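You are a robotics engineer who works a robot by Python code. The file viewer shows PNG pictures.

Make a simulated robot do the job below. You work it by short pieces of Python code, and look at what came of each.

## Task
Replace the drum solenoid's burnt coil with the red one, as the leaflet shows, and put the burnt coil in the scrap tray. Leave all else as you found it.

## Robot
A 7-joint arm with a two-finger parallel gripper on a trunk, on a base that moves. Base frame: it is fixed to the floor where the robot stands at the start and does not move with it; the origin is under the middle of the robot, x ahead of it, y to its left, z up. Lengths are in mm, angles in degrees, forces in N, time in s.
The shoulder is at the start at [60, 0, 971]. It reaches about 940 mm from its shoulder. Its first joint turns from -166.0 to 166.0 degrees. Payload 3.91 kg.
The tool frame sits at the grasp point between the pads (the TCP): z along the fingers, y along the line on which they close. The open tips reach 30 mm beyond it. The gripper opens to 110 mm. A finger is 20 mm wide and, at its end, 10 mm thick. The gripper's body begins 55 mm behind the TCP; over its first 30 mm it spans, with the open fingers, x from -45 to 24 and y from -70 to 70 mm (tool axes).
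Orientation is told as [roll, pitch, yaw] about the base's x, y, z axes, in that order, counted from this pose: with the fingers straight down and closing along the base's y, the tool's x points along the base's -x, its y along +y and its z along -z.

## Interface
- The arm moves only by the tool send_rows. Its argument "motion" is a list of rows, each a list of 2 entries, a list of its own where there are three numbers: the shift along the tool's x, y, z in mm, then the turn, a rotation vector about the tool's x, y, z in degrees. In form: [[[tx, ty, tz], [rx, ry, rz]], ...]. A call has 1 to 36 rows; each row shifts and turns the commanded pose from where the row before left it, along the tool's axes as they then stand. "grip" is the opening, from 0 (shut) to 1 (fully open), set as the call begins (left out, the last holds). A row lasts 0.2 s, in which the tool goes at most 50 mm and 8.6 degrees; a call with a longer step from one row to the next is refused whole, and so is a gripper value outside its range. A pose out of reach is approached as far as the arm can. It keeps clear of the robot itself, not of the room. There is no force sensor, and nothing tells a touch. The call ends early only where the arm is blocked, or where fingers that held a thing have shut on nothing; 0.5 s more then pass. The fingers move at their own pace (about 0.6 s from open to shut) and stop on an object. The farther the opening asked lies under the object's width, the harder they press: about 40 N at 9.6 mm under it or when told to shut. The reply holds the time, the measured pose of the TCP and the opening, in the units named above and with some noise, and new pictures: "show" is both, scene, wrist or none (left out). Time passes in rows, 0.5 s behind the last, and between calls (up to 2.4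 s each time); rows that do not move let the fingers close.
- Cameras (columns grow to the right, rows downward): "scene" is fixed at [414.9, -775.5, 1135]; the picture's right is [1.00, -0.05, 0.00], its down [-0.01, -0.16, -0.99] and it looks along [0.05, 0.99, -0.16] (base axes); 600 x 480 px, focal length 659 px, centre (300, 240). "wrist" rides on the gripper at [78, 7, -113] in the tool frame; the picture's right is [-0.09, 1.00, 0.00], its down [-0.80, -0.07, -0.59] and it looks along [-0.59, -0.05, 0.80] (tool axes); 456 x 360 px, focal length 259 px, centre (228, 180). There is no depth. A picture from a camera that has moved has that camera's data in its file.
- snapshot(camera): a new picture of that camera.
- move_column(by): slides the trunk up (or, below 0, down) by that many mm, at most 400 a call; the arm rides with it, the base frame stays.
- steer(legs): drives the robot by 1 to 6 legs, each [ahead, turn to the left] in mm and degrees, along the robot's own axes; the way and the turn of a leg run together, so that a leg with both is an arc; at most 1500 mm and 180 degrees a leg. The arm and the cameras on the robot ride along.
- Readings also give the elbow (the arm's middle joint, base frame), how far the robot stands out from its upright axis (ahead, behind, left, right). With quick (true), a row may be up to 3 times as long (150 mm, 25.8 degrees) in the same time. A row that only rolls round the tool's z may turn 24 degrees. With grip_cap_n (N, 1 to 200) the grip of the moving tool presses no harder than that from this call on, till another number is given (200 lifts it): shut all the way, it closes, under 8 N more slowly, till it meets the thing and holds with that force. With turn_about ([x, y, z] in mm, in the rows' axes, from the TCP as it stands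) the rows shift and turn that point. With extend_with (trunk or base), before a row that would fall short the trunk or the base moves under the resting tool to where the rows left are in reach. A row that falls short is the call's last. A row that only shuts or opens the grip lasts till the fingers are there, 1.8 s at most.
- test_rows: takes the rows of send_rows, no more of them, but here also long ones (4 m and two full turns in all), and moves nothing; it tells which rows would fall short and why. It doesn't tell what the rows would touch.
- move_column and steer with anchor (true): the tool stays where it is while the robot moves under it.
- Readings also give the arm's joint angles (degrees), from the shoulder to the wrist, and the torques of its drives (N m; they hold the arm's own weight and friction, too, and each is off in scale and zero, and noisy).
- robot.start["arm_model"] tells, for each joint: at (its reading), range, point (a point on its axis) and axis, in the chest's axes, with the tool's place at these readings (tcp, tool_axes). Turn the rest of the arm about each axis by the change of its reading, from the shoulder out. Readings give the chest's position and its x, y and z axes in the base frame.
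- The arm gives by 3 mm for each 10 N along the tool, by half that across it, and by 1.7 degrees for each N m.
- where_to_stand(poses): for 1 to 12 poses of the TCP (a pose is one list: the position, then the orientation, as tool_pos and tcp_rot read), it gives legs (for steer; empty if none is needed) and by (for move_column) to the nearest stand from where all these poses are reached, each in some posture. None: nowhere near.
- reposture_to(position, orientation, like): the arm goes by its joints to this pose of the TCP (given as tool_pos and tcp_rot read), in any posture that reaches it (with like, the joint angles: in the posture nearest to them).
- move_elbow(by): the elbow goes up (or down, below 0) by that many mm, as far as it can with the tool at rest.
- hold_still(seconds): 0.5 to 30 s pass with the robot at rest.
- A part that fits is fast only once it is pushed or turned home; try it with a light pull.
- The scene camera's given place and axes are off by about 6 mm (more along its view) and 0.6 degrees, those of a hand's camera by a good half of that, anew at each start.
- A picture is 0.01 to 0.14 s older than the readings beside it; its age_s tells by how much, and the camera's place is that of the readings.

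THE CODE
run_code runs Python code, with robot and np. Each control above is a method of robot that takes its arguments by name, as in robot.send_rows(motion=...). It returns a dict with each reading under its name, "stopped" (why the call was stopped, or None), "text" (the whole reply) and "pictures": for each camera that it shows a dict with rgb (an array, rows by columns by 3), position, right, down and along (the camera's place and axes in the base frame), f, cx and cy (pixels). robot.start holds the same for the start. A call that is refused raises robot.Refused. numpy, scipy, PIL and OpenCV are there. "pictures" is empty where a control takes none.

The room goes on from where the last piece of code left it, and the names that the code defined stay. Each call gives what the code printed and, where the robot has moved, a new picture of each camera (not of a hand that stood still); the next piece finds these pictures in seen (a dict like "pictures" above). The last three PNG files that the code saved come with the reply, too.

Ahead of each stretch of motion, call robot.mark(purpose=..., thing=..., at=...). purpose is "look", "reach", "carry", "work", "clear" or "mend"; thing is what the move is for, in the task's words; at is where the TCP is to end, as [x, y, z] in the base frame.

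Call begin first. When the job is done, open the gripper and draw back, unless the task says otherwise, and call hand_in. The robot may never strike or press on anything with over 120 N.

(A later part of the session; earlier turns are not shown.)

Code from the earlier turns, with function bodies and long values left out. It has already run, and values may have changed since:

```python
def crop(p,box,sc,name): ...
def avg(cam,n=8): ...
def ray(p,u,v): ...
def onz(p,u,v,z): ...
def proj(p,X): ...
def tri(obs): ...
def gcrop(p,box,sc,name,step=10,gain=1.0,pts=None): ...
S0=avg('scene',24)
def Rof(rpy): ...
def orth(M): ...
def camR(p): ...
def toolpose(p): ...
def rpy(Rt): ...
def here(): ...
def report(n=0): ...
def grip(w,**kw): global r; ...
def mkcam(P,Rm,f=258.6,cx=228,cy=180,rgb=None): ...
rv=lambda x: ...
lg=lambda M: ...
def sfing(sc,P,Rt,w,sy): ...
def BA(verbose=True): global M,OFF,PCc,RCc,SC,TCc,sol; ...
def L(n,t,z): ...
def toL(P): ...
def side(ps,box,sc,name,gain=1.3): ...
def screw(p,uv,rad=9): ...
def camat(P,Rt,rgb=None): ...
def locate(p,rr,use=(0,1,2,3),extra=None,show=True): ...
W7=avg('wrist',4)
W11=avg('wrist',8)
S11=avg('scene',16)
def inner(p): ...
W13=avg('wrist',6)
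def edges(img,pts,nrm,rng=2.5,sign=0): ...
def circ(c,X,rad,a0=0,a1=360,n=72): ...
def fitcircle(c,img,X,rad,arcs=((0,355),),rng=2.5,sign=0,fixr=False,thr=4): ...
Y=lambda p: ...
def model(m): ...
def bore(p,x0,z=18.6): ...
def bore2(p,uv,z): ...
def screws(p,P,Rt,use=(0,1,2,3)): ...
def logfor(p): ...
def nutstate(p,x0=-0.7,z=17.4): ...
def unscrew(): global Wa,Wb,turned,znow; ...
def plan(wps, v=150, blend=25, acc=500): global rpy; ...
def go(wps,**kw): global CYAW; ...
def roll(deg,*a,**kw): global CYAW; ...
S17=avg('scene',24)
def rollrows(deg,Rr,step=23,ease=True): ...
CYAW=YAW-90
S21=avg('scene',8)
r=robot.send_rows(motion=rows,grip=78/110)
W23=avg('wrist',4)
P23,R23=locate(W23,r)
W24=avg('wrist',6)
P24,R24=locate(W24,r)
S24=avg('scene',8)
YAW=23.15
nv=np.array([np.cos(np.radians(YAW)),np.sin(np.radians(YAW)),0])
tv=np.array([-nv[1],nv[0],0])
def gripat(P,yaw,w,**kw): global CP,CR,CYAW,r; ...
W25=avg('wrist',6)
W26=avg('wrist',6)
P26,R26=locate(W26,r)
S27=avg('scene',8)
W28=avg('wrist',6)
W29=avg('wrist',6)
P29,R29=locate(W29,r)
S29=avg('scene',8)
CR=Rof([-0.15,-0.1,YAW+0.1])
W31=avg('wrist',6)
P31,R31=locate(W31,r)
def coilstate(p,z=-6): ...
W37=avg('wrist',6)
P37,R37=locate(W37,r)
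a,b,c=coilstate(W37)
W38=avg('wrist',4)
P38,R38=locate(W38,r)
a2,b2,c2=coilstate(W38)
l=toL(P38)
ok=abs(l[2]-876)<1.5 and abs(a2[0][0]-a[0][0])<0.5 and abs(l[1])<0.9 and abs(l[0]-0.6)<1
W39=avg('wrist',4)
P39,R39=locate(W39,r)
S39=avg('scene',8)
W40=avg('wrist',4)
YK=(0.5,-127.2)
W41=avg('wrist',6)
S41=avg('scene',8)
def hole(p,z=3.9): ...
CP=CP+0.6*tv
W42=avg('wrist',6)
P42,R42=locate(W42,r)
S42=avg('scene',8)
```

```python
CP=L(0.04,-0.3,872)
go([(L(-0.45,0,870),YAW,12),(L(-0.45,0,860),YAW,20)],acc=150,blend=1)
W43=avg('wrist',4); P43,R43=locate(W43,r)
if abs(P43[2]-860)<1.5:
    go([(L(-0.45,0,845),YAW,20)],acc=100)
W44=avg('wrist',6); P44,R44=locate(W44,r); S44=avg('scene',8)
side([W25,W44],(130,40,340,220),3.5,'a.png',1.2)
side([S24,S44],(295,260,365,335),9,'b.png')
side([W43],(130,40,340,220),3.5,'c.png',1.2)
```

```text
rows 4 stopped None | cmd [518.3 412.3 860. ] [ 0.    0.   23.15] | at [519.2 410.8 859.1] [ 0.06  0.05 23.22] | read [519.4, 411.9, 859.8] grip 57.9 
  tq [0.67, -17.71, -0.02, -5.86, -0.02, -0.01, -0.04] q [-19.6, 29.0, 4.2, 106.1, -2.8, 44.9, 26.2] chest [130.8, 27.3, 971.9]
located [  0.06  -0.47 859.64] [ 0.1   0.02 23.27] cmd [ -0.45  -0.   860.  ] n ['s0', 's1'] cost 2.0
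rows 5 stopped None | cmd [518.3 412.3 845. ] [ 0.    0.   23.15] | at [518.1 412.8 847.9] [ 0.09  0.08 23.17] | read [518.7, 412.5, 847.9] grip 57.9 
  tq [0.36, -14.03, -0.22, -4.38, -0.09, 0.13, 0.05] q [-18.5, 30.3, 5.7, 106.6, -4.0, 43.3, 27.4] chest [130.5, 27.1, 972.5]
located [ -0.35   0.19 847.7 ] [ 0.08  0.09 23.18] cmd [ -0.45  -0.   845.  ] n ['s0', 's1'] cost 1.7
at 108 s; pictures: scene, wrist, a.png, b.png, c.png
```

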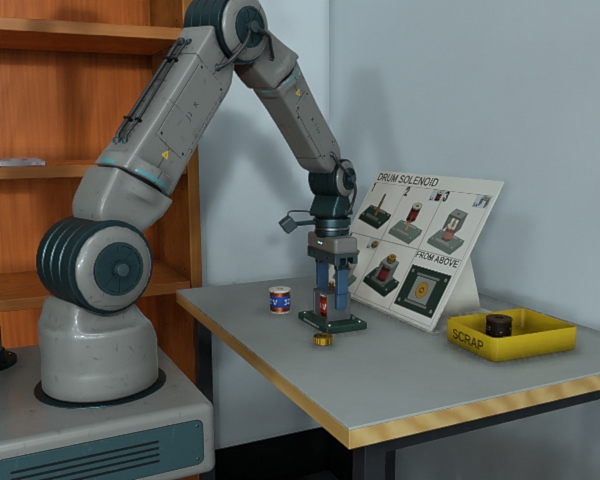

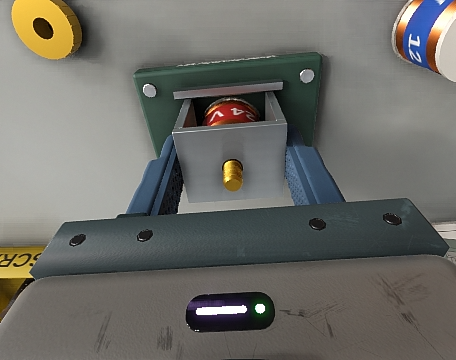

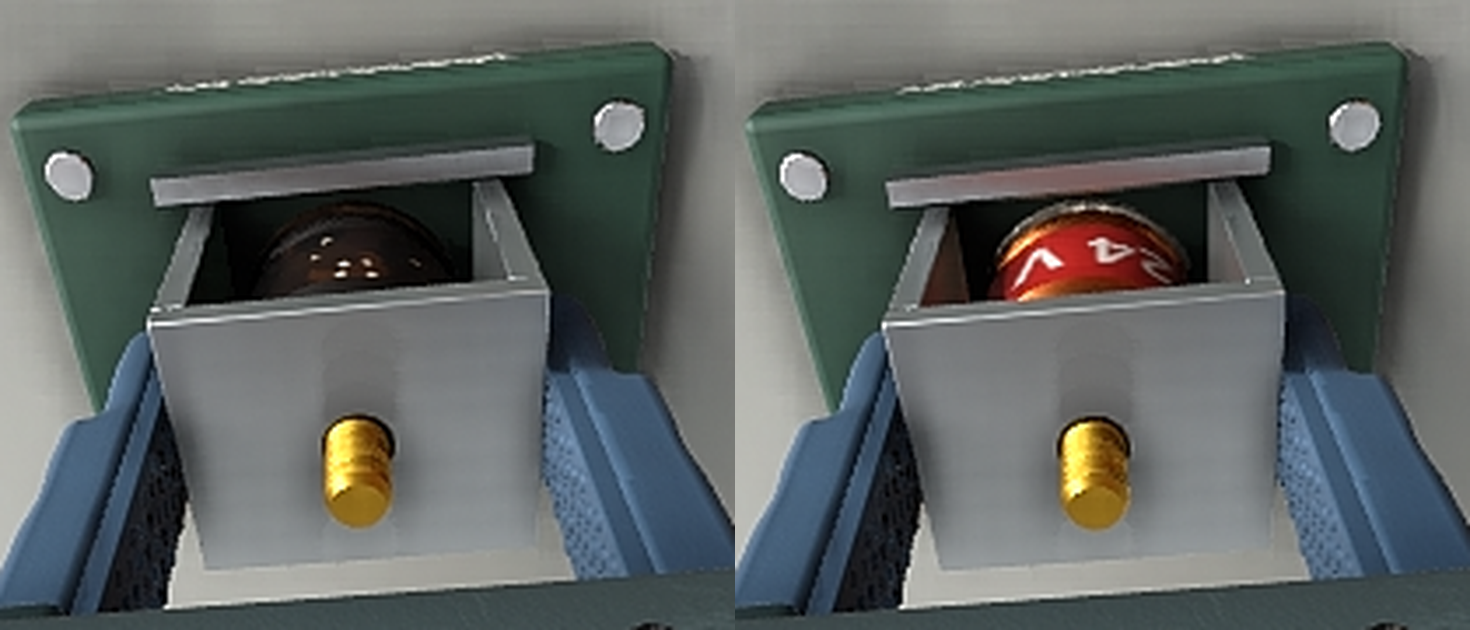

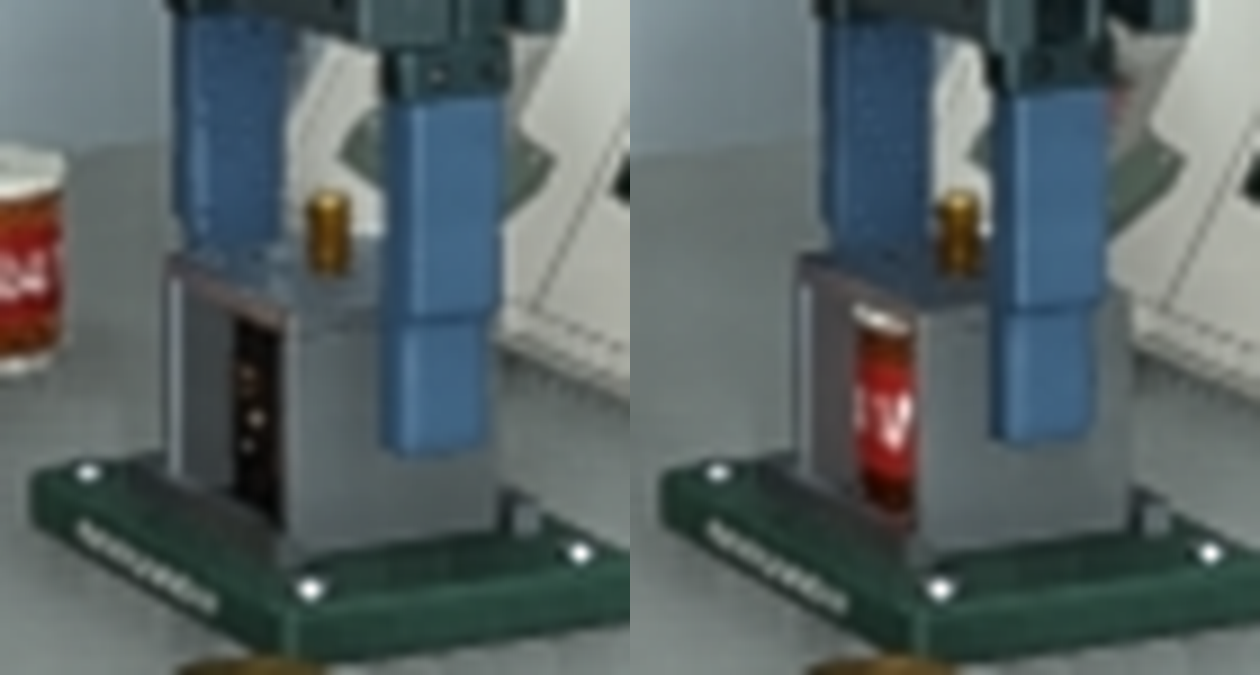

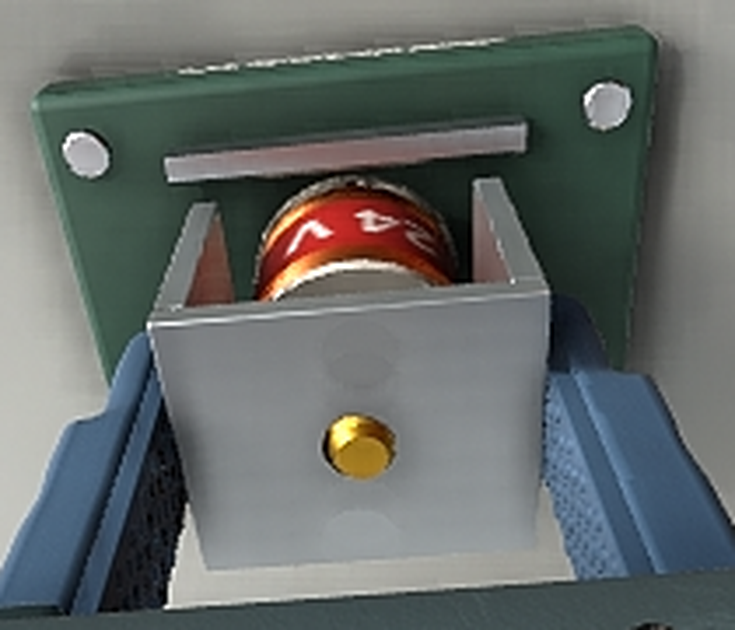

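```python
obs=[]
for p,P,Rt in ((W23,P23,R23),(W24,P24,R24),(W26,P26,R26),(W29,P29,R29),(W31,P31,R31),(W37,P37,R37),(W38,P38,R38),(W39,P39,R39),(W42,P42,R42),(W44,P44,R44)):
    c=camat(P,Rt); a=fitcircle(c,Y(p),L(-70,-100.5,795),5.35,sign=1,rng=4,thr=2); print(toL(a[0]),a[1:]); obs.append((c,*proj(c,a[0])))
X,e=tri(obs); print(toL(X),e)
print(proj(SC,X))
gcrop(S44,(308,326,338,352),24,'a.png',gain=1.3,step=5,pts=[circ(SC,X,16)])
```

```text
[ -70.57 -100.48  795.  ] (np.float64(5.28), 71, 0.06)
[-69.91 -99.23 795.  ] (np.float64(5.25), 71, 0.07)
[-69.99 -99.56 795.  ] (np.float64(5.21), 71, 0.07)
[-70.03 -99.41 795.  ] (np.float64(5.26), 71, 0.06)
[-70.   -99.66 795.  ] (np.float64(5.25), 71, 0.08)
[-70.03 -99.56 795.  ] (np.float64(5.23), 71, 0.09)
[-70.  -99.6 795. ] (np.float64(5.24), 71, 0.06)
[-70.02 -99.43 795.  ] (np.float64(5.26), 71, 0.06)
[-70.03 -99.58 795.  ] (np.float64(5.24), 71, 0.07)
[-70.07 -99.38 795.  ] (np.float64(5.24), 71, 0.06)
[ -69.93 -100.32  793.57] [array([ 0.3, -0.3]), array([-0.4, -0.1]), array([-0.2,  0. ]), array([0.2, 0. ]), array([-0.,  0.]), array([-0.1,  0.1]), array([0.1, 0. ]), array([0.2, 0. ]), array([0.1, 0.1]), array([-0. ,  0.2])]
[323.0667876  336.54349874]
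at 108 s; pictures: a.png
```

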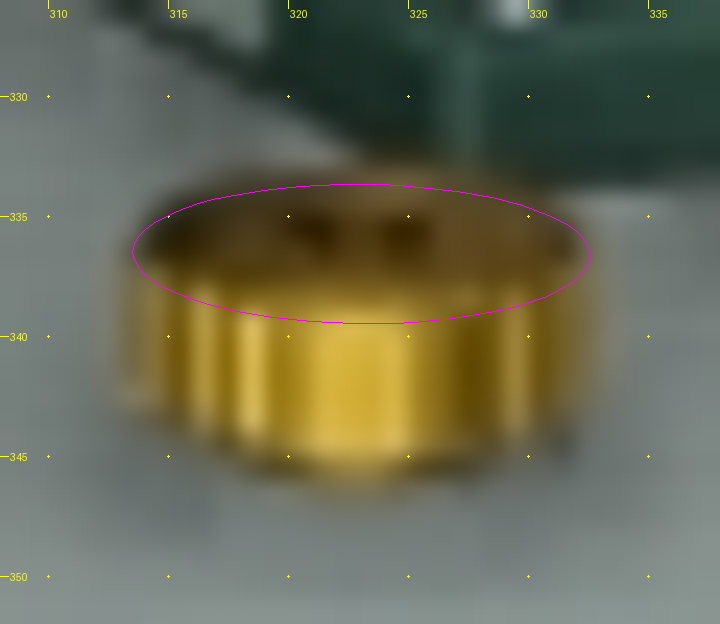

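```python
robot.mark(purpose='clear',thing="drum solenoid's yoke",at=L(-0.4,0,847.7).tolist())
gripat(L(-0.45,0,847.7),YAW,70)
NUT=(-69.95,-100.2)
robot.mark(purpose='reach',thing="brass nut",at=L(*NUT,811.2).tolist())
go([(L(-0.4,0,908),YAW,170),(L(-40,-65,908),YAW+55,200),(L(*NUT,855),YAW+105,200),(L(*NUT,811.0),YAW+105,60)],acc=400,blend=22)
W45=avg('wrist',6); P45,R45=locate(W45,r); S45=avg('scene',8); nutstate(W45,0)
side([W23,W45],(165,85,305,195),5,'a.png',1.1)
side([S45],(290,270,370,360),8,'b.png')
```

```text
rows 2 stopped None | cmd [518.3 412.3 847.7] [ 0.    0.   23.15] | at [518.2 413.  847.7] [ 0.07  0.08 23.17] | read [518.8, 412.7, 847.7] grip 69.8 
  tq [0.79, -17.53, 0.22, -4.81, -0.01, -0.1, 0.0] q [-18.6, 30.3, 5.6, 106.6, -4.0, 43.3, 27.4] chest [130.8, 27.3, 972.3]
rows 19 stopped None | cmd [493.8 292.9 811. ] [  0.     0.   128.15] | at [495.1 292.5 810.8] [  0.02  -0.22 128.19] | read [493.1, 293.5, 810.9] grip 69.8 
  tq [0.43, -12.93, 0.92, -4.04, -0.12, -0.07, 0.07] q [5.4, 25.6, 22.1, 126.9, -18.4, 30.3, -73.3] chest [130.5, 27.1, 972.4]
located [ -68.41 -100.24  811.43] [ -0.02  -0.21 128.16] cmd [ -69.95 -100.2   811.  ] n ['s2'] cost 7.8
nut in hand (array([-0.17,  1.75, 17.4 ]), 16, 28, 0.08) (array([-0.41,  1.72, 17.4 ]), 5.35, 71, 0.05)
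at 112 s; pictures: scene, wrist, a.png, b.png
```

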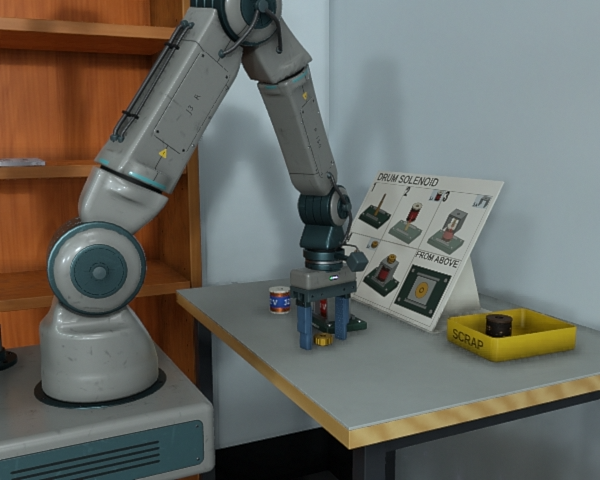

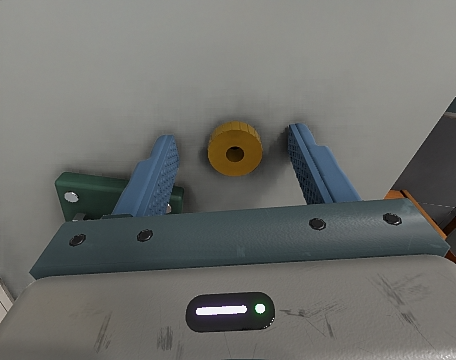

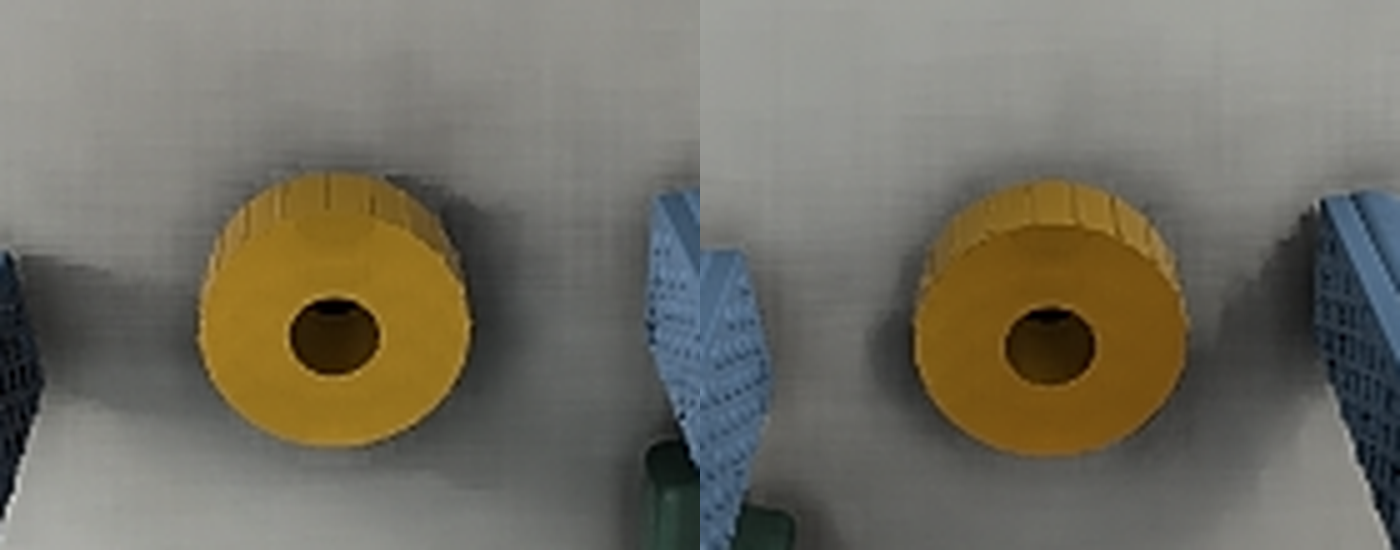

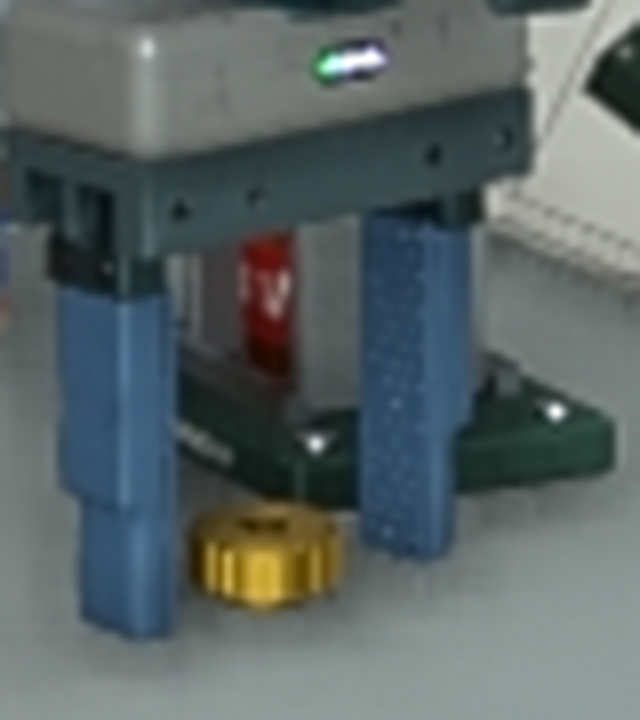

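```python
robot.mark(purpose='carry',thing="brass nut onto the drum solenoid's post",at=L(0,0,882).tolist())
CP=CP+1.0*nv
tgt=CP+CR@np.array([-0.3,1.5,0]); gripat(tgt,YAW+105,0)
W46=avg('wrist',4); nutstate(W46,0)
go([(tgt+[0,0,35],YAW+105,90),(L(-62,-90,905),YAW+145,190),(L(0,0,916),YAW+215,200),(L(0,0,896),YAW+215,40)],acc=350,blend=20)
W47=avg('wrist',6); P47,R47=locate(W47,r); S47=avg('scene',12); nutstate(W47,0)
side([W46,W47],(165,85,305,195),5,'a.png',1.1)
side([S21,S47],(310,262,355,300),14,'b.png'); print(r['text'])
```

```text
rows 2 stopped None | cmd [493.3 292.6 811. ] [  0.     0.   128.15] | at [493.4 292.  810.2] [ -0.07  -0.22 128.18] | read [492.2, 291.2, 809.9] grip 29.7 
  tq [0.02, -13.83, 1.36, -4.26, -0.08, 0.06, 0.09] q [5.4, 25.5, 22.0, 127.4, -18.4, 30.0, -73.2] chest [130.7, 27.2, 972.3]
nut in hand (array([-0.79,  0.1 , 17.4 ]), 16, 27, 0.21) (array([-0.9 ,  0.02, 17.4 ]), 5.35, 71, 0.07)
rows 19 stopped None | cmd [518.7 412.5 896. ] [   0.      0.   -121.85] | at [519.1 413.4 894.7] [  -0.32    0.09 -121.85] | read [518.3, 411.8, 895.4] grip 29.7 
  tq [0.15, -15.49, 4.44, -5.27, -0.14, -0.1, 0.08] q [13.9, 34.6, 49.5, 104.5, -31.1, 55.6, -165.1] chest [130.7, 27.2, 972.3]
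located [  0.57   0.13 894.98] [  -0.39   -0.   -121.77] cmd [  0.   0. 896.] n ['s1', 's2', 's3'] cost 11.5
nut in hand (array([-0.74,  0.06, 17.4 ]), 16, 28, 0.15) (array([-0.84,  0.  , 17.4 ]), 5.35, 58, 0.07)
clock: 117.3
tool_pos: [518.3, 411.8, 895.4]
tcp_rot: [-0.4, -0.1, -121.8]
grip_width: 29.7
joint angles: [13.9, 34.6, 49.5, 104.5, -31.1, 55.6, -165.1]
joint torques: [0.15, -15.49, 4.44, -5.27, -0.14, -0.1, 0.08]
elbow: [412.6, 120.7, 1269.5]
joints allow a turn about the tool's z of: [360.0, -30.0]
trunk travel left (down, up): [-416.0, 194.0]
robot x, y, heading: [130.9, 27.3, 24.2]
stands out: [607.0, 250.0, 261.0, 258.0]
chest position: [130.7, 27.2, 972.3]
chest axes: [[0.9118, 0.4106, 0.0], [-0.4106, 0.9118, -0.0001], [0.0, 0.0001, 1.0]]
at 117 s; pictures: scene, wrist, a.png, b.png
```

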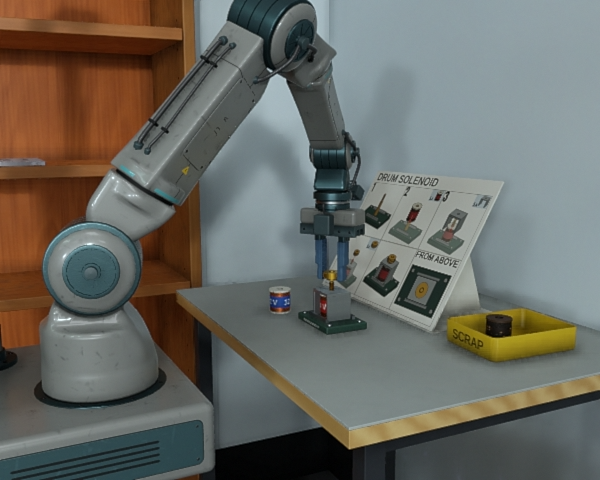

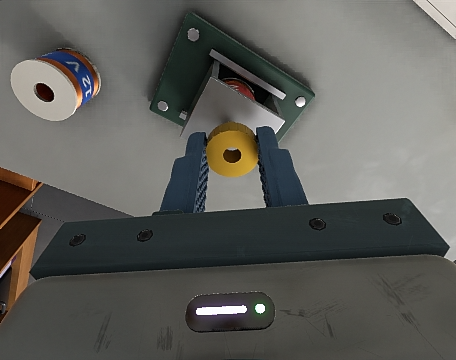

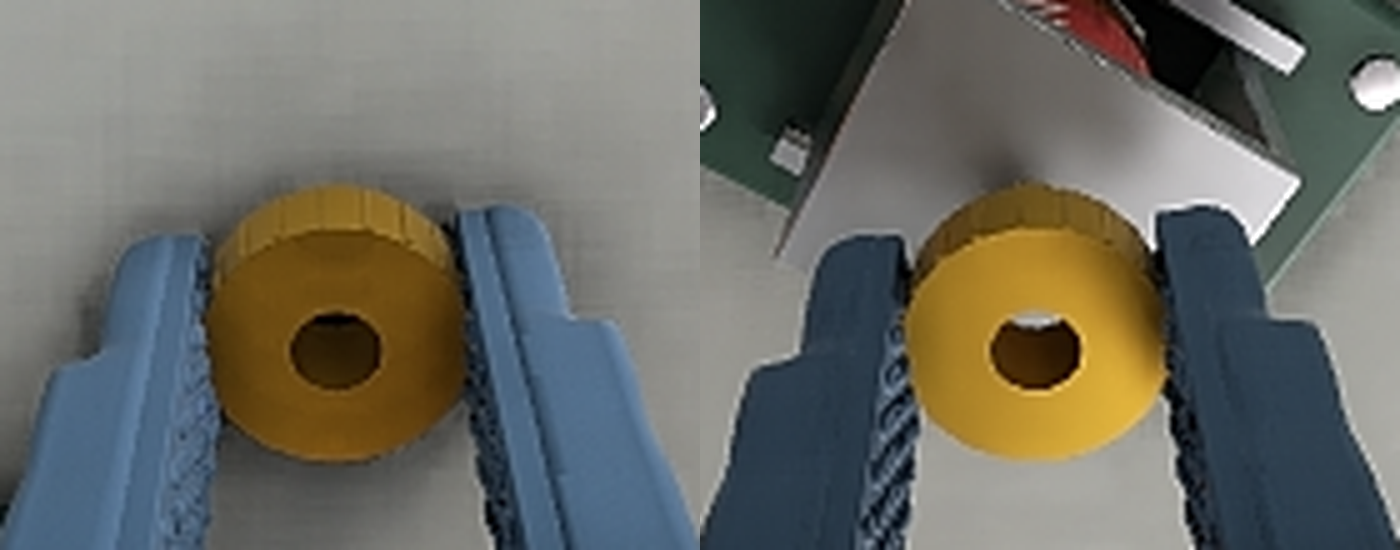

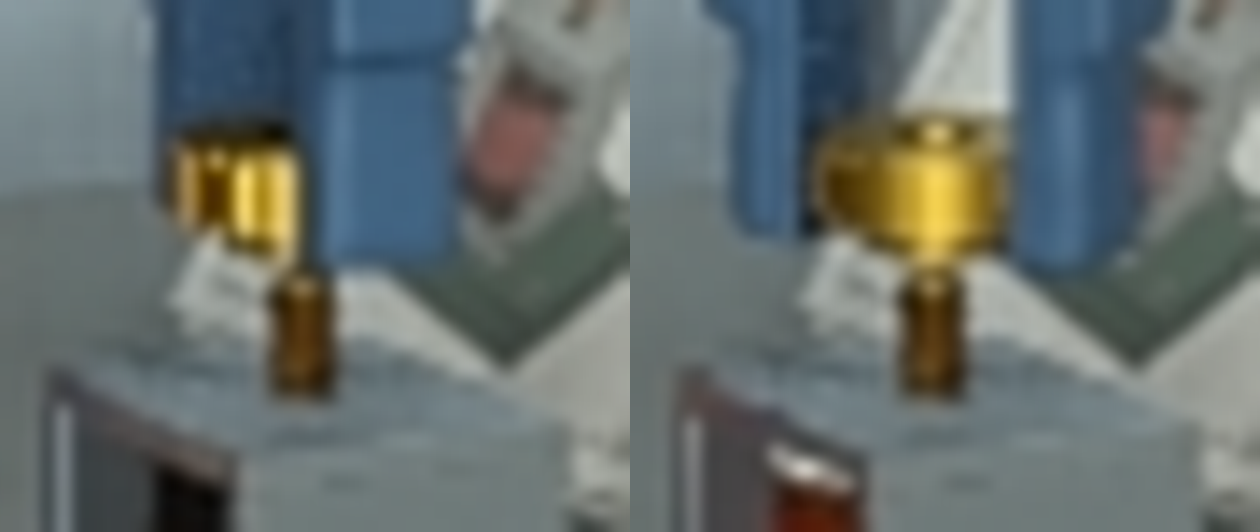

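```python
CP=L(0.4,0,895.2)
go([(L(0.25,0.1,886),YAW+215)],v=18,acc=100)
W48=avg('wrist',4); P48,R48=locate(W48,r); nutstate(W48,0)
if P48[2]<887.3:
    go([(L(0.25,0.1,879),YAW+215)],v=18,acc=100)
W49=avg('wrist',4); P49,R49=locate(W49,r); S49=avg('scene',8); nutstate(W49,0)
side([W48,W49],(165,85,305,195),5,'a.png',1.1)
side([S17,S49],(310,262,355,300),14,'b.png')
```

```text
rows 4 stopped None | cmd [518.9 412.7 886. ] [   0.      0.   -121.85] | at [518.9 412.  886.6] [  -0.3     0.03 -121.76] | read [518.1, 412.7, 885.5] grip 29.7 
  tq [1.05, -16.13, 4.64, -5.23, -0.05, -0.07, 0.03] q [13.4, 35.4, 48.8, 104.9, -31.9, 54.6, -164.4] chest [130.8, 27.2, 972.3]
located [  0.07   0.78 885.71] [  -0.39   -0.02 -121.73] cmd [  0.25   0.1  886.  ] n ['s1', 's2', 's3'] cost 8.9
nut in hand (array([-0.67, -0.  , 17.4 ]), 16, 26, 0.18) (array([-0.89,  0.02, 17.4 ]), 5.35, 71, 0.07)
rows 3 stopped None | cmd [518.9 412.7 879. ] [   0.      0.   -121.85] | at [518.8 412.7 881.5] [  -0.16    0.01 -121.87] | read [518.3, 412.6, 880.7] grip 29.7 
  tq [-0.93, -13.25, 4.22, -3.11, 0.23, -0.1, 0.12] q [13.1, 35.8, 48.5, 105.1, -32.4, 54.0, -164.1] chest [130.6, 26.9, 972.5]
located [  0.22   0.31 881.02] [  -0.26   -0.04 -121.74] cmd [  0.25   0.1  879.  ] n ['s1', 's2', 's3'] cost 8.8
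nut in hand (array([-0.63,  0.04, 17.4 ]), 16, 28, 0.16) (array([-0.77,  0.01, 17.4 ]), 5.35, 71, 0.07)
at 119 s; pictures: scene, wrist, a.png, b.png
```

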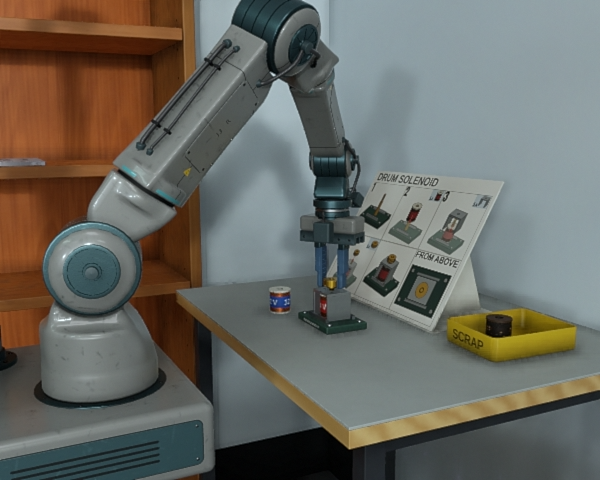

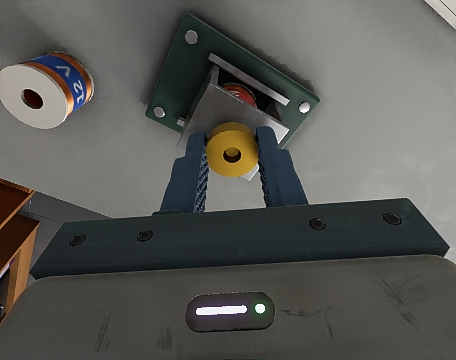

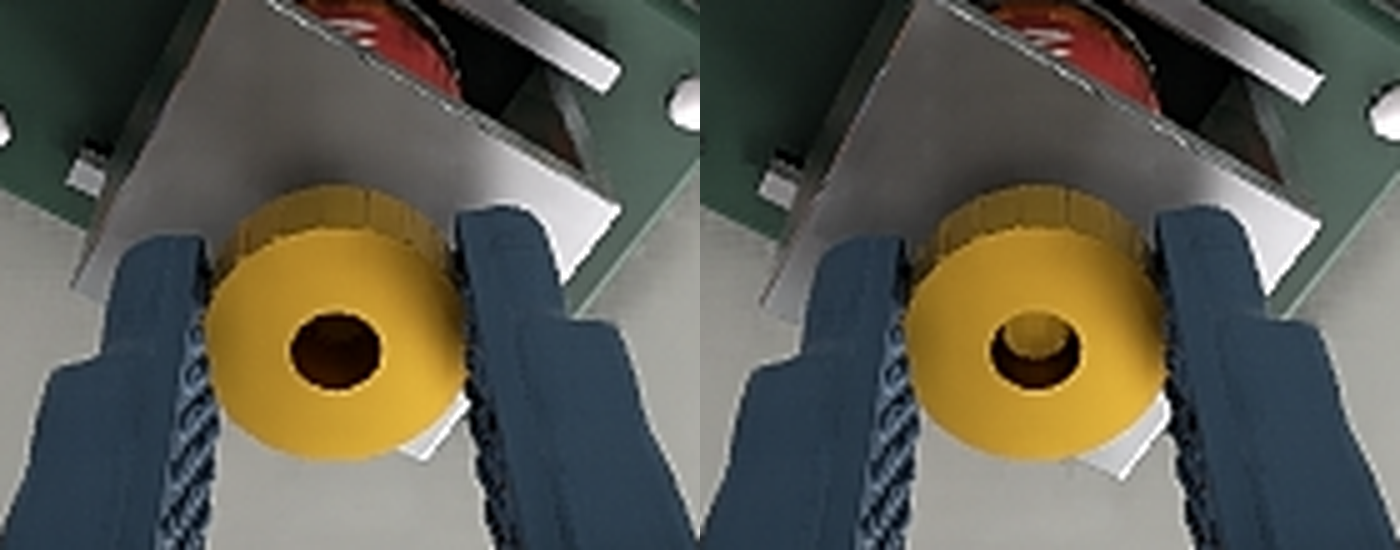

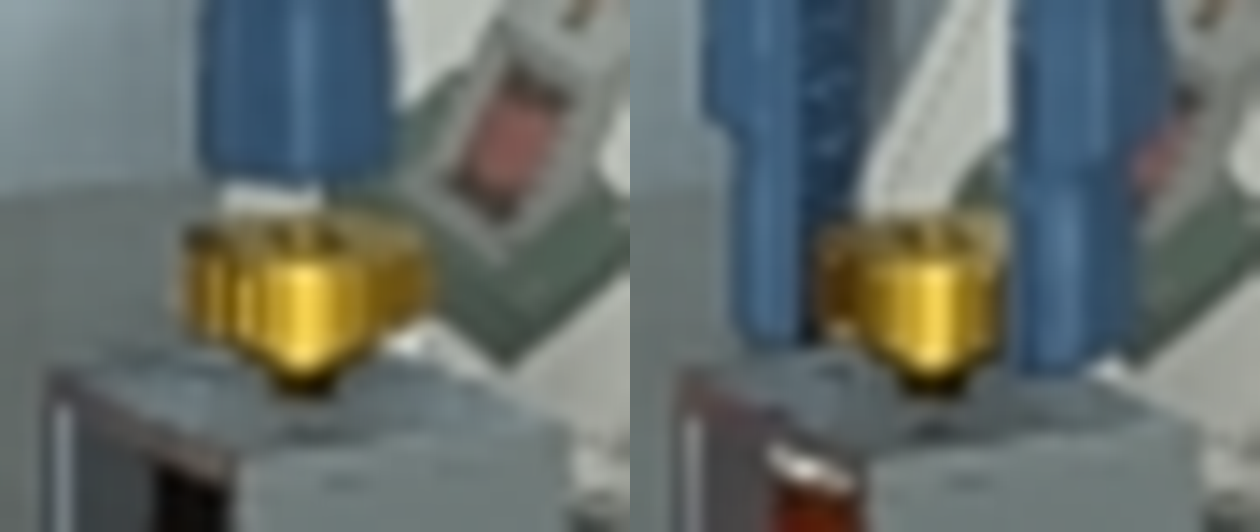

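```python
robot.mark(purpose='work',thing="screw the brass nut down on the yoke",at=L(0,0,878.3).tolist())
roll(-370,L(0.1,0,878.3),L(0,0,878.3)); done=370
W50=avg('wrist',4); P50,R50=locate(W50,r); S50=avg('scene',12); nutstate(W50,0)
side([W49,W50],(165,85,305,195),5,'a.png',1.1)
side([S49,S50],(310,262,355,300),14,'b.png'); print(r['text'])
```

```text
rows 18 stopped None | cmd [518.7 412.5 878.3] [   0.      0.   -131.85] | at [519.5 412.  878.2] [  -0.08    0.08 -131.89] | read [519.2, 412.5, 879.4] grip 29.7 
  tq [-0.05, -14.71, -3.43, -3.14, -0.09, 0.69, -0.01] q [-51.5, 31.9, -37.4, 105.3, 24.4, 50.9, 158.7] chest [130.8, 27.4, 972.4]
located [  0.08   0.1  879.34] [  -0.15    0.04 -131.8 ] cmd [  0.    0.  878.3] n ['s1', 's2', 's3'] cost 17.7
nut in hand (array([-0.69,  0.06, 17.4 ]), 16, 28, 0.17) (array([-0.71,  0.03, 17.4 ]), 5.35, 71, 0.08)
clock: 123.1
tool_pos: [519.2, 412.5, 879.4]
tcp_rot: [-0.1, 0.0, -132.0]
grip_width: 29.7
joint angles: [-51.5, 31.9, -37.4, 105.3, 24.4, 50.9, 158.7]
joint torques: [-0.05, -14.71, -3.43, -3.14, -0.09, 0.69, -0.01]
elbow: [263.0, 266.5, 1276.4]
joints allow a turn about the tool's z of: [40.0, -360.0]
trunk travel left (down, up): [-416.0, 194.0]
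robot x, y, heading: [130.9, 27.3, 24.2]
stands out: [612.0, 250.0, 261.0, 258.0]
chest position: [130.8, 27.4, 972.4]
chest axes: [[0.9118, 0.4106, -0.0002], [-0.4106, 0.9118, -0.0003], [0.0001, 0.0004, 1.0]]
at 123 s; pictures: scene, wrist, a.png, b.png
```

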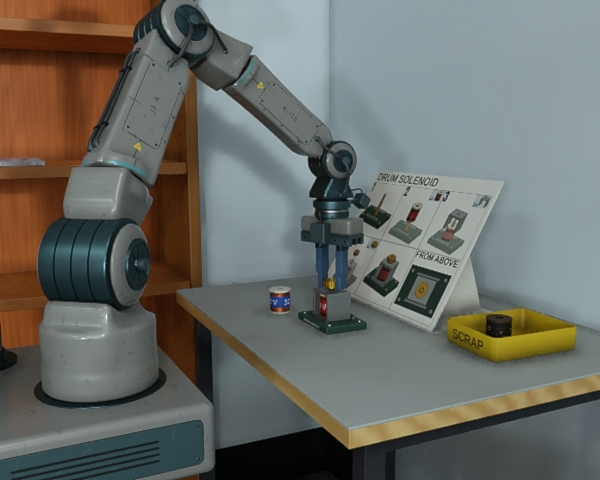

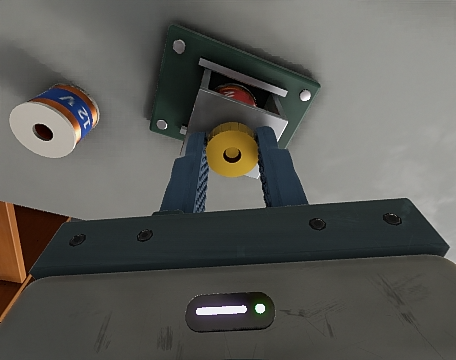

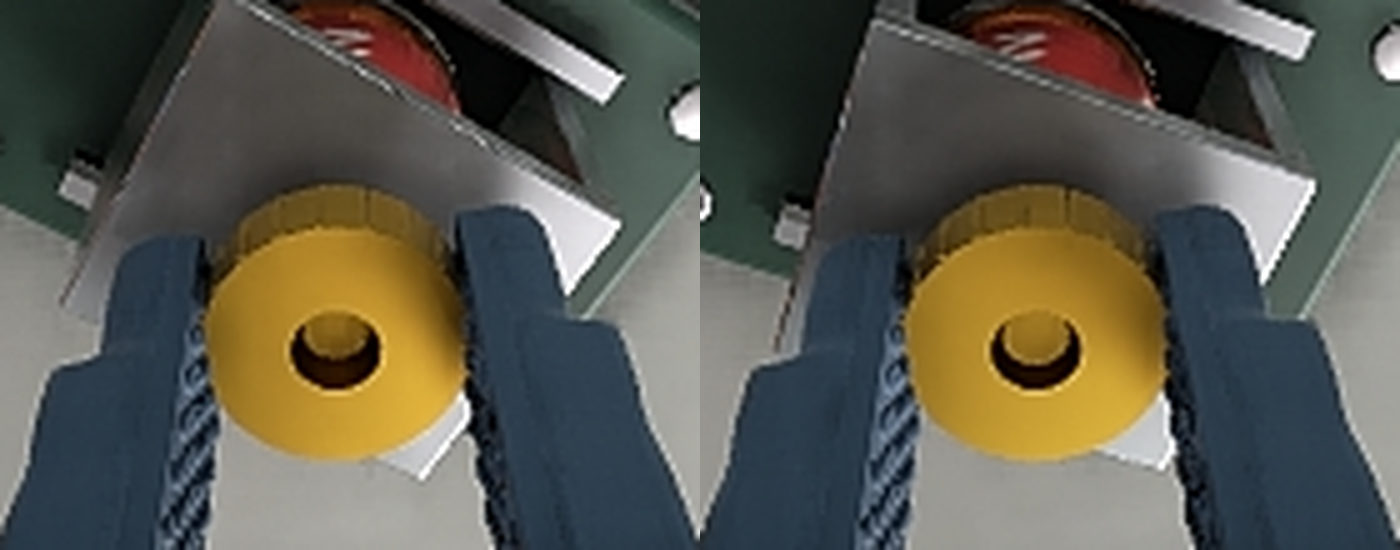

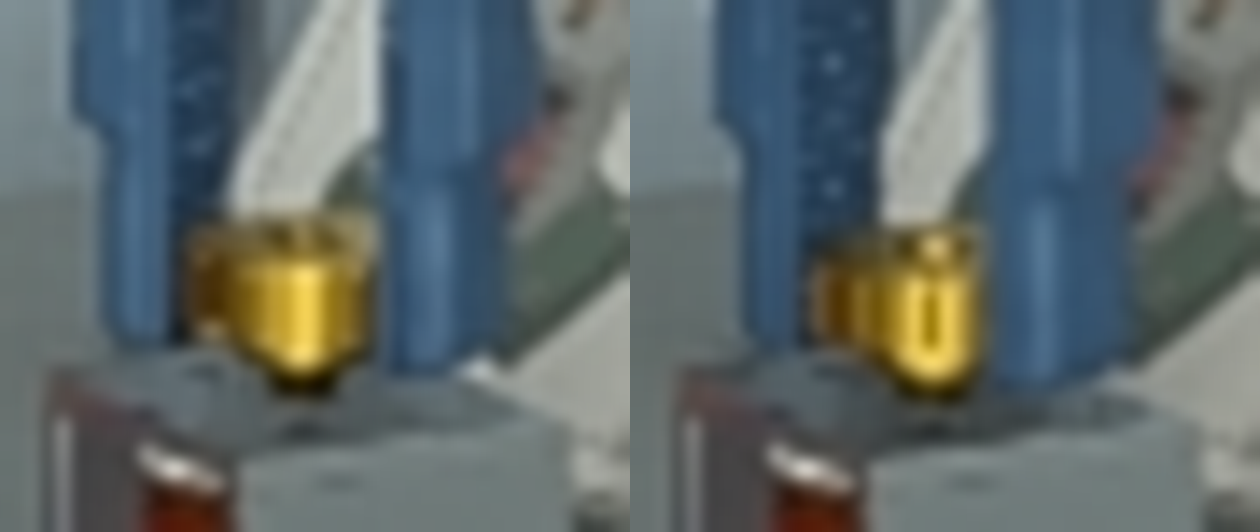

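```python
ztop=863.1
for i in range(2):
    z=ztop+17.4
    robot.mark(purpose='work',thing="screw the brass nut down on the yoke",at=L(0,0,z-1.8).tolist())
    roll(370,L(0,0,z-0.3),L(0,0,z),grip=44/110)
    if r['stopped']: break
    grip(0); Wa=avg('wrist',3); za=locate(Wa,r)[0][2]; nutstate(Wa,0)
    roll(-370,L(0,0,z-1),L(0,0,z-1.8)); done+=370; ztop-=1.54
    Wb=avg('wrist',4); zb=locate(Wb,r)[0][2]; nutstate(Wb,0); print('== done',done,'down',round(za-zb,2))
    if r['stopped'] or abs(r['joint torques'][6])>0.25: break
S51=avg('scene',12)
side([Wa,Wb],(165,85,305,195),5,'a.png',1.1)
side([S0,S11,S51],(315,268,350,300),13,'b.png')
side([W7,W11,W13,Wb],(217,140,247,170),12,'c.png',1.2)
```

```text
rows 18 stopped None | cmd [518.7 412.5 880.5] [   0.      0.   -121.85] | at [518.7 412.2 881. ] [  -0.12    0.05 -121.68] | read [517.8, 412.1, 880.7] grip 43.8 
  tq [0.51, -15.94, 4.43, -5.0, 0.02, -0.1, 0.07] q [13.0, 35.6, 48.3, 105.3, -32.5, 53.9, -164.1] chest [130.7, 27.1, 971.9]
rows 1 stopped None | cmd [518.7 412.5 880.5] [   0.      0.   -121.85] | at [519.2 411.9 880.8] [  -0.06    0.05 -121.77] | read [518.3, 411.8, 880.5] grip 30.7 
  tq [0.43, -15.54, 4.85, -4.95, 0.05, -0.13, 0.03] q [12.9, 35.6, 48.2, 105.3, -32.5, 53.9, -164.1] chest [130.8, 27.1, 971.9]
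located [ -0.25   0.1  880.24] [   0.      0.04 -121.66] cmd [  0.    0.  880.5] n ['s1', 's2', 's3'] cost 9.5
nut in hand (array([ 0.29,  0.11, 17.4 ]), 16, 28, 0.16) (array([ 0.09,  0.03, 17.4 ]), 5.35, 71, 0.11)
rows 18 stopped None | cmd [518.7 412.5 878.7] [   0.      0.   -131.85] | at [519.1 412.2 877.6] [   0.02    0.09 -131.92] | read [517.4, 411.6, 879.2] grip 29.5 
  tq [-0.5, -15.44, -3.57, -5.82, 0.23, 0.07, 0.05] q [-51.3, 31.9, -37.2, 105.5, 24.3, 50.8, 158.8] chest [130.7, 27.2, 971.9]
located [ -0.81  -0.05 878.55] [  -0.02    0.11 -131.81] cmd [  0.    0.  878.7] n ['s1', 's2', 's3'] cost 9.3
nut in hand (array([ 0.5 ,  0.04, 17.4 ]), 16, 28, 0.16) (array([ 0.44,  0.07, 17.4 ]), 5.35, 69, 0.08)
== done 740 down 1.69
rows 18 stopped None | cmd [518.7 412.5 879. ] [   0.      0.   -121.85] | at [519.5 412.4 879.2] [  -0.28    0.24 -121.73] | read [517.1, 411.5, 879.4] grip 43.6 
  tq [0.51, -16.18, 4.34, -5.13, 0.02, -0.08, 0.06] q [13.4, 35.9, 48.7, 105.6, -32.8, 53.6, -163.8] chest [130.7, 27.0, 972.1]
rows 1 stopped None | cmd [518.7 412.5 879. ] [   0.      0.   -121.85] | at [520.  412.2 879.1] [  -0.24    0.23 -121.76] | read [517.6, 411.3, 879.3] grip 30.6 
  tq [-0.21, -15.19, 4.93, -4.81, 0.18, -0.24, 0.08] q [13.3, 35.9, 48.7, 105.6, -32.8, 53.6, -163.8] chest [130.8, 27.1, 972.1]
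located [ -0.59  -0.16 878.84] [  -0.18    0.17 -121.68] cmd [  0.     0.   878.96] n ['s1', 's2', 's3'] cost 10.2
nut in hand (array([ 0.69,  0.09, 17.4 ]), 16, 27, 0.2) (array([ 0.6 ,  0.05, 17.4 ]), 5.35, 71, 0.09)
rows 18 stopped None | cmd [518.7 412.5 877.2] [   0.      0.   -131.85] | at [519.1 413.1 875.5] [  -0.11    0.13 -131.92] | read [518.2, 412.1, 876.7] grip 30.4 
  tq [-0.15, -15.4, -4.1, -5.51, 0.05, 0.04, 0.06] q [-52.2, 32.4, -38.6, 105.6, 25.7, 50.8, 157.6] chest [130.7, 27.2, 972.1]
located [ -0.41   0.05 876.9 ] [  -0.19    0.17 -131.9 ] cmd [  0.     0.   877.16] n ['s1', 's2', 's3'] cost 9.0
nut in hand (array([ 0.34,  0.11, 17.4 ]), 16, 28, 0.17) (array([ 0.24,  0.05, 17.4 ]), 5.35, 71, 0.04)
== done 1110 down 1.94
at 141 s; pictures: scene, wrist, a.png, b.png, c.png
```

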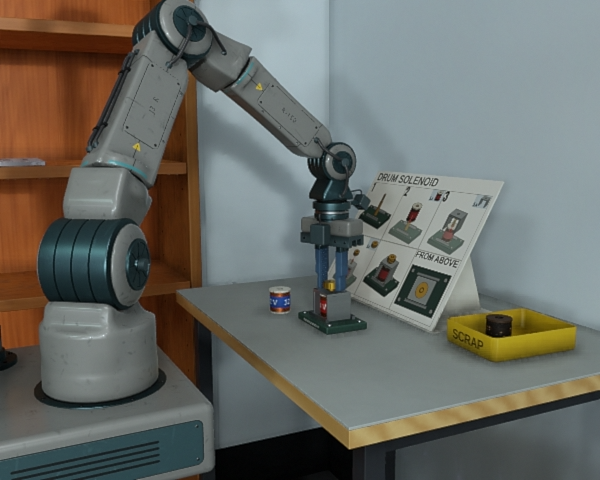

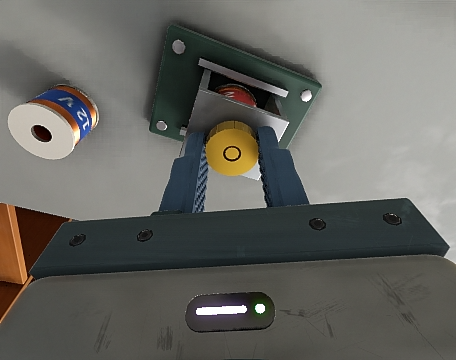

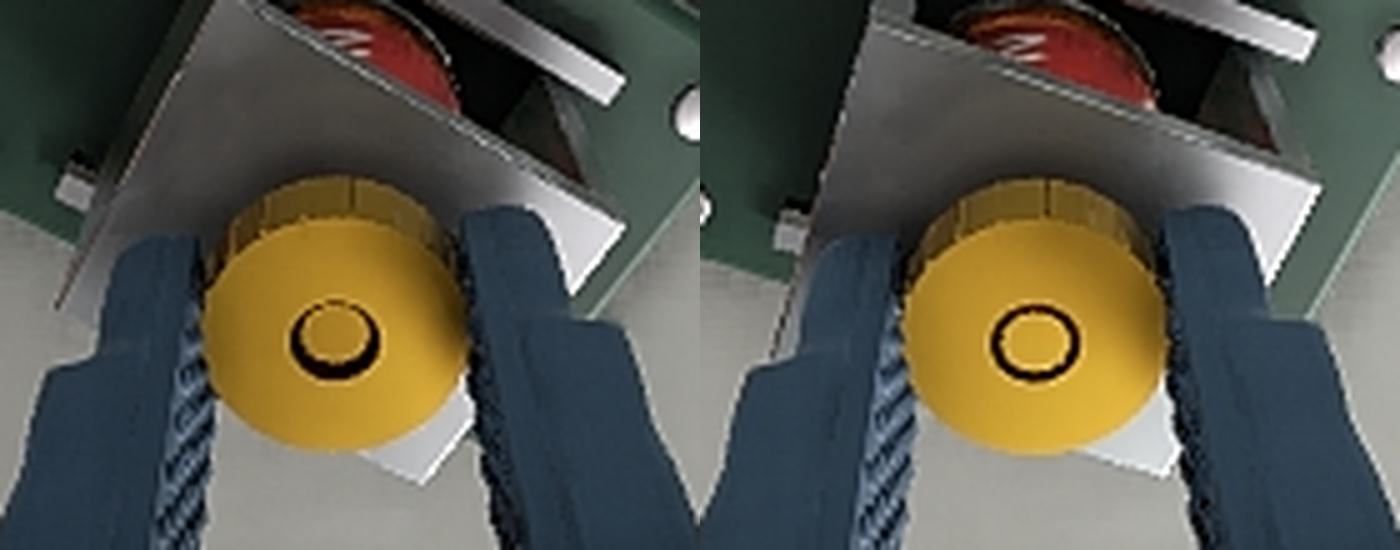

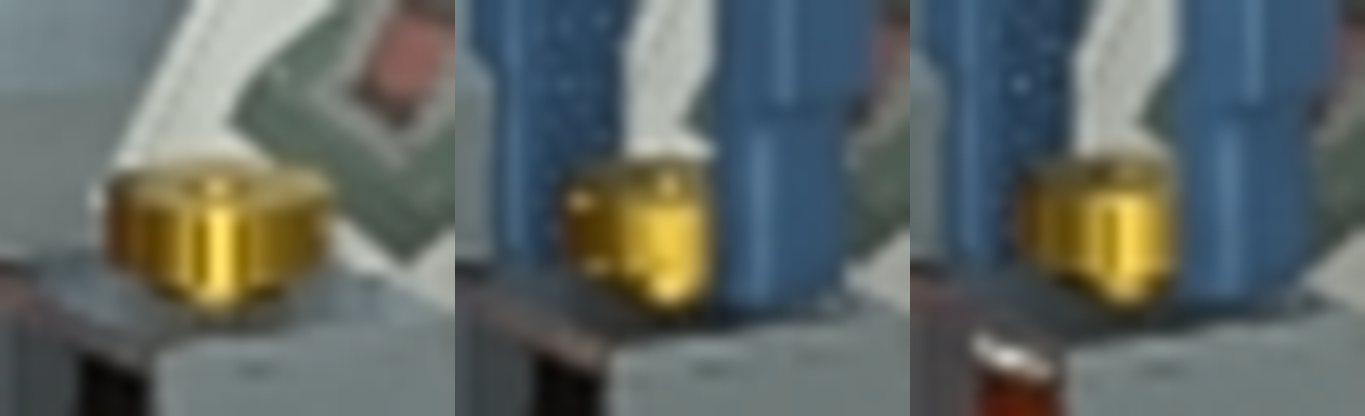

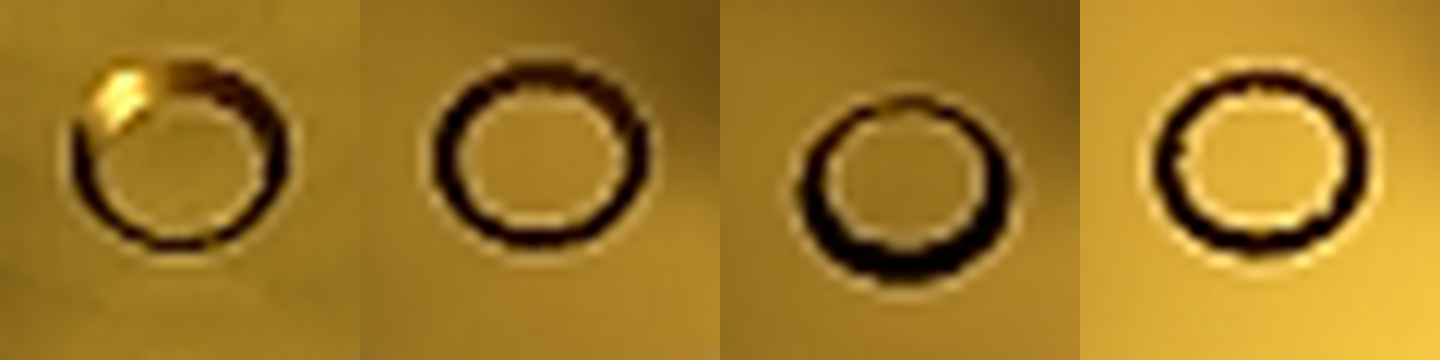

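```python
z=877.5
robot.mark(purpose='work',thing="tighten the brass nut on the yoke",at=L(0,0,876.1).tolist())
roll(370,L(0.2,0,z),L(0.4,0,z),grip=44/110)
grip(0); Wa=avg('wrist',3); locate(Wa,r); nutstate(Wa,0)
roll(-290,L(0.4,0,z-0.7),L(0.4,0,z-1.4)); done+=290
seq=[avg('wrist',4)]
def lagdeg(): return (r['tcp_rot'][2]-CYAW+180)%360-180
print('== done',done,'tq7',r['joint torques'][6],'lag',round(lagdeg(),2))
for i in range(5):
    if r['stopped'] or abs(r['joint torques'][6])>0.25 or lagdeg()>0.6: break
    roll(-20); done+=20; seq.append(avg('wrist',4))
    print('== done',done,'tq7',r['joint torques'][6],'lag',round(lagdeg(),2))
locate(seq[-1],r); S52=avg('scene',12)
side(seq,(197,112,267,182),1500/70/len(seq) if len(seq)>2 else 7,'a.png',1.3)
side([S0,S52],(315,268,350,300),13,'b.png')
side([W7,seq[-1]],(217,140,247,170),12,'c.png',1.2)
```

```text
rows 18 stopped None | cmd [519.1 412.7 877.5] [   0.      0.   -121.85] | at [520.5 412.8 877.8] [   0.17    0.07 -121.55] | read [518.6, 412.4, 876.6] grip 44.5 
  tq [0.42, -15.65, 4.51, -5.18, 0.03, -0.03, 0.07] q [13.4, 36.3, 49.1, 105.5, -33.8, 53.9, -163.1] chest [130.9, 27.2, 972.0]
rows 1 stopped None | cmd [519.1 412.7 877.5] [   0.      0.   -121.85] | at [520.4 412.2 877.9] [   0.24    0.05 -121.95] | read [518.4, 412.4, 876.6] grip 31.0 
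  tq [0.47, -15.83, 4.04, -4.97, -0.06, -0.14, 0.13] q [13.3, 36.3, 49.0, 105.5, -33.7, 53.9, -162.9] chest [130.7, 27.1, 972.0]
located [ -0.02   0.1  876.96] [   0.06    0.09 -121.86] cmd [  0.4   0.  877.5] n ['s1', 's2', 's3'] cost 12.2
nut in hand (array([-0.03, -0.  , 17.4 ]), 16, 27, 0.22) (array([-0.28,  0.06, 17.4 ]), 5.35, 71, 0.05)
rows 14 stopped None | cmd [519.1 412.7 876.1] [  0.     0.   -51.85] | at [518.7 412.9 876. ] [ -0.05   0.04 -52.  ] | read [519.4, 411.4, 876.0] grip 31.0 
  tq [0.94, -16.56, -1.67, -5.69, 0.12, -0.03, 0.06] q [-38.1, 28.6, -19.5, 105.4, 12.5, 48.0, 88.6] chest [130.7, 27.3, 971.7]
== done 1400 tq7 0.06 lag -0.15
rows 3 stopped None | cmd [519.1 412.7 876.1] [  0.     0.   -71.85] | at [519.7 413.6 875.6] [  0.01   0.09 -71.96] | read [519.3, 411.4, 876.0] grip 31.0 
  tq [-1.42, -16.84, -1.5, -5.62, 0.43, 0.41, 0.04] q [-41.7, 29.2, -24.1, 105.5, 15.5, 48.4, 106.1] chest [131.8, 27.8, 970.3]
== done 1420 tq7 0.04 lag -0.05
rows 3 stopped None | cmd [519.1 412.7 876.1] [  0.     0.   -91.85] | at [519.9 413.6 876.3] [ -0.02   0.09 -91.91] | read [519.2, 411.3, 875.9] grip 31.0 
  tq [-0.06, -15.74, -2.34, -5.67, 0.19, 0.18, 0.05] q [-45.1, 30.1, -28.8, 105.5, 18.7, 49.0, 123.3] chest [131.4, 27.6, 970.4]
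== done 1440 tq7 0.05 lag -0.05
rows 3 stopped None | cmd [519.1 412.7 876.1] [   0.      0.   -111.85] | at [519.9 412.8 876.5] [  -0.05    0.03 -111.91] | read [519.1, 411.4, 875.8] grip 31.0 
  tq [0.05, -16.83, -3.83, -6.45, 0.11, -0.16, 0.15] q [-48.6, 31.2, -33.5, 105.5, 22.0, 49.8, 140.6] chest [131.5, 27.8, 970.4]
== done 1460 tq7 0.15 lag 0.05
rows 3 stopped None | cmd [519.1 412.7 876.1] [   0.      0.   -131.85] | at [519.6 412.2 874.7] [   0.01    0.02 -131.81] | read [519.3, 411.8, 875.8] grip 30.4 
  tq [0.19, -15.34, -3.86, -5.57, 0.13, 0.08, 0.08] q [-52.0, 32.5, -38.1, 105.4, 25.4, 50.8, 157.8] chest [131.4, 27.7, 970.4]
== done 1480 tq7 0.08 lag 0.15
rows 3 stopped None | cmd [519.1 412.7 876.1] [   0.      0.   -151.85] | at [520.7 412.3 876.1] [  -0.13    0.29 -150.83] | read [519.3, 411.6, 875.8] grip 29.5 
  tq [0.48, -15.05, -5.49, -5.2, 0.47, 0.1, 0.63] q [-58.5, 36.0, -47.8, 105.5, 33.0, 53.3, 170.7] chest [131.5, 27.7, 970.8]
== done 1500 tq7 0.63 lag 1.15
located [  0.43   0.25 875.9 ] [  -0.17    0.16 -150.71] cmd [  0.4   0.  876.1] n ['s1', 's2', 's3'] cost 10.5
at 153 s; pictures: scene, wrist, a.png, b.png, c.png
```

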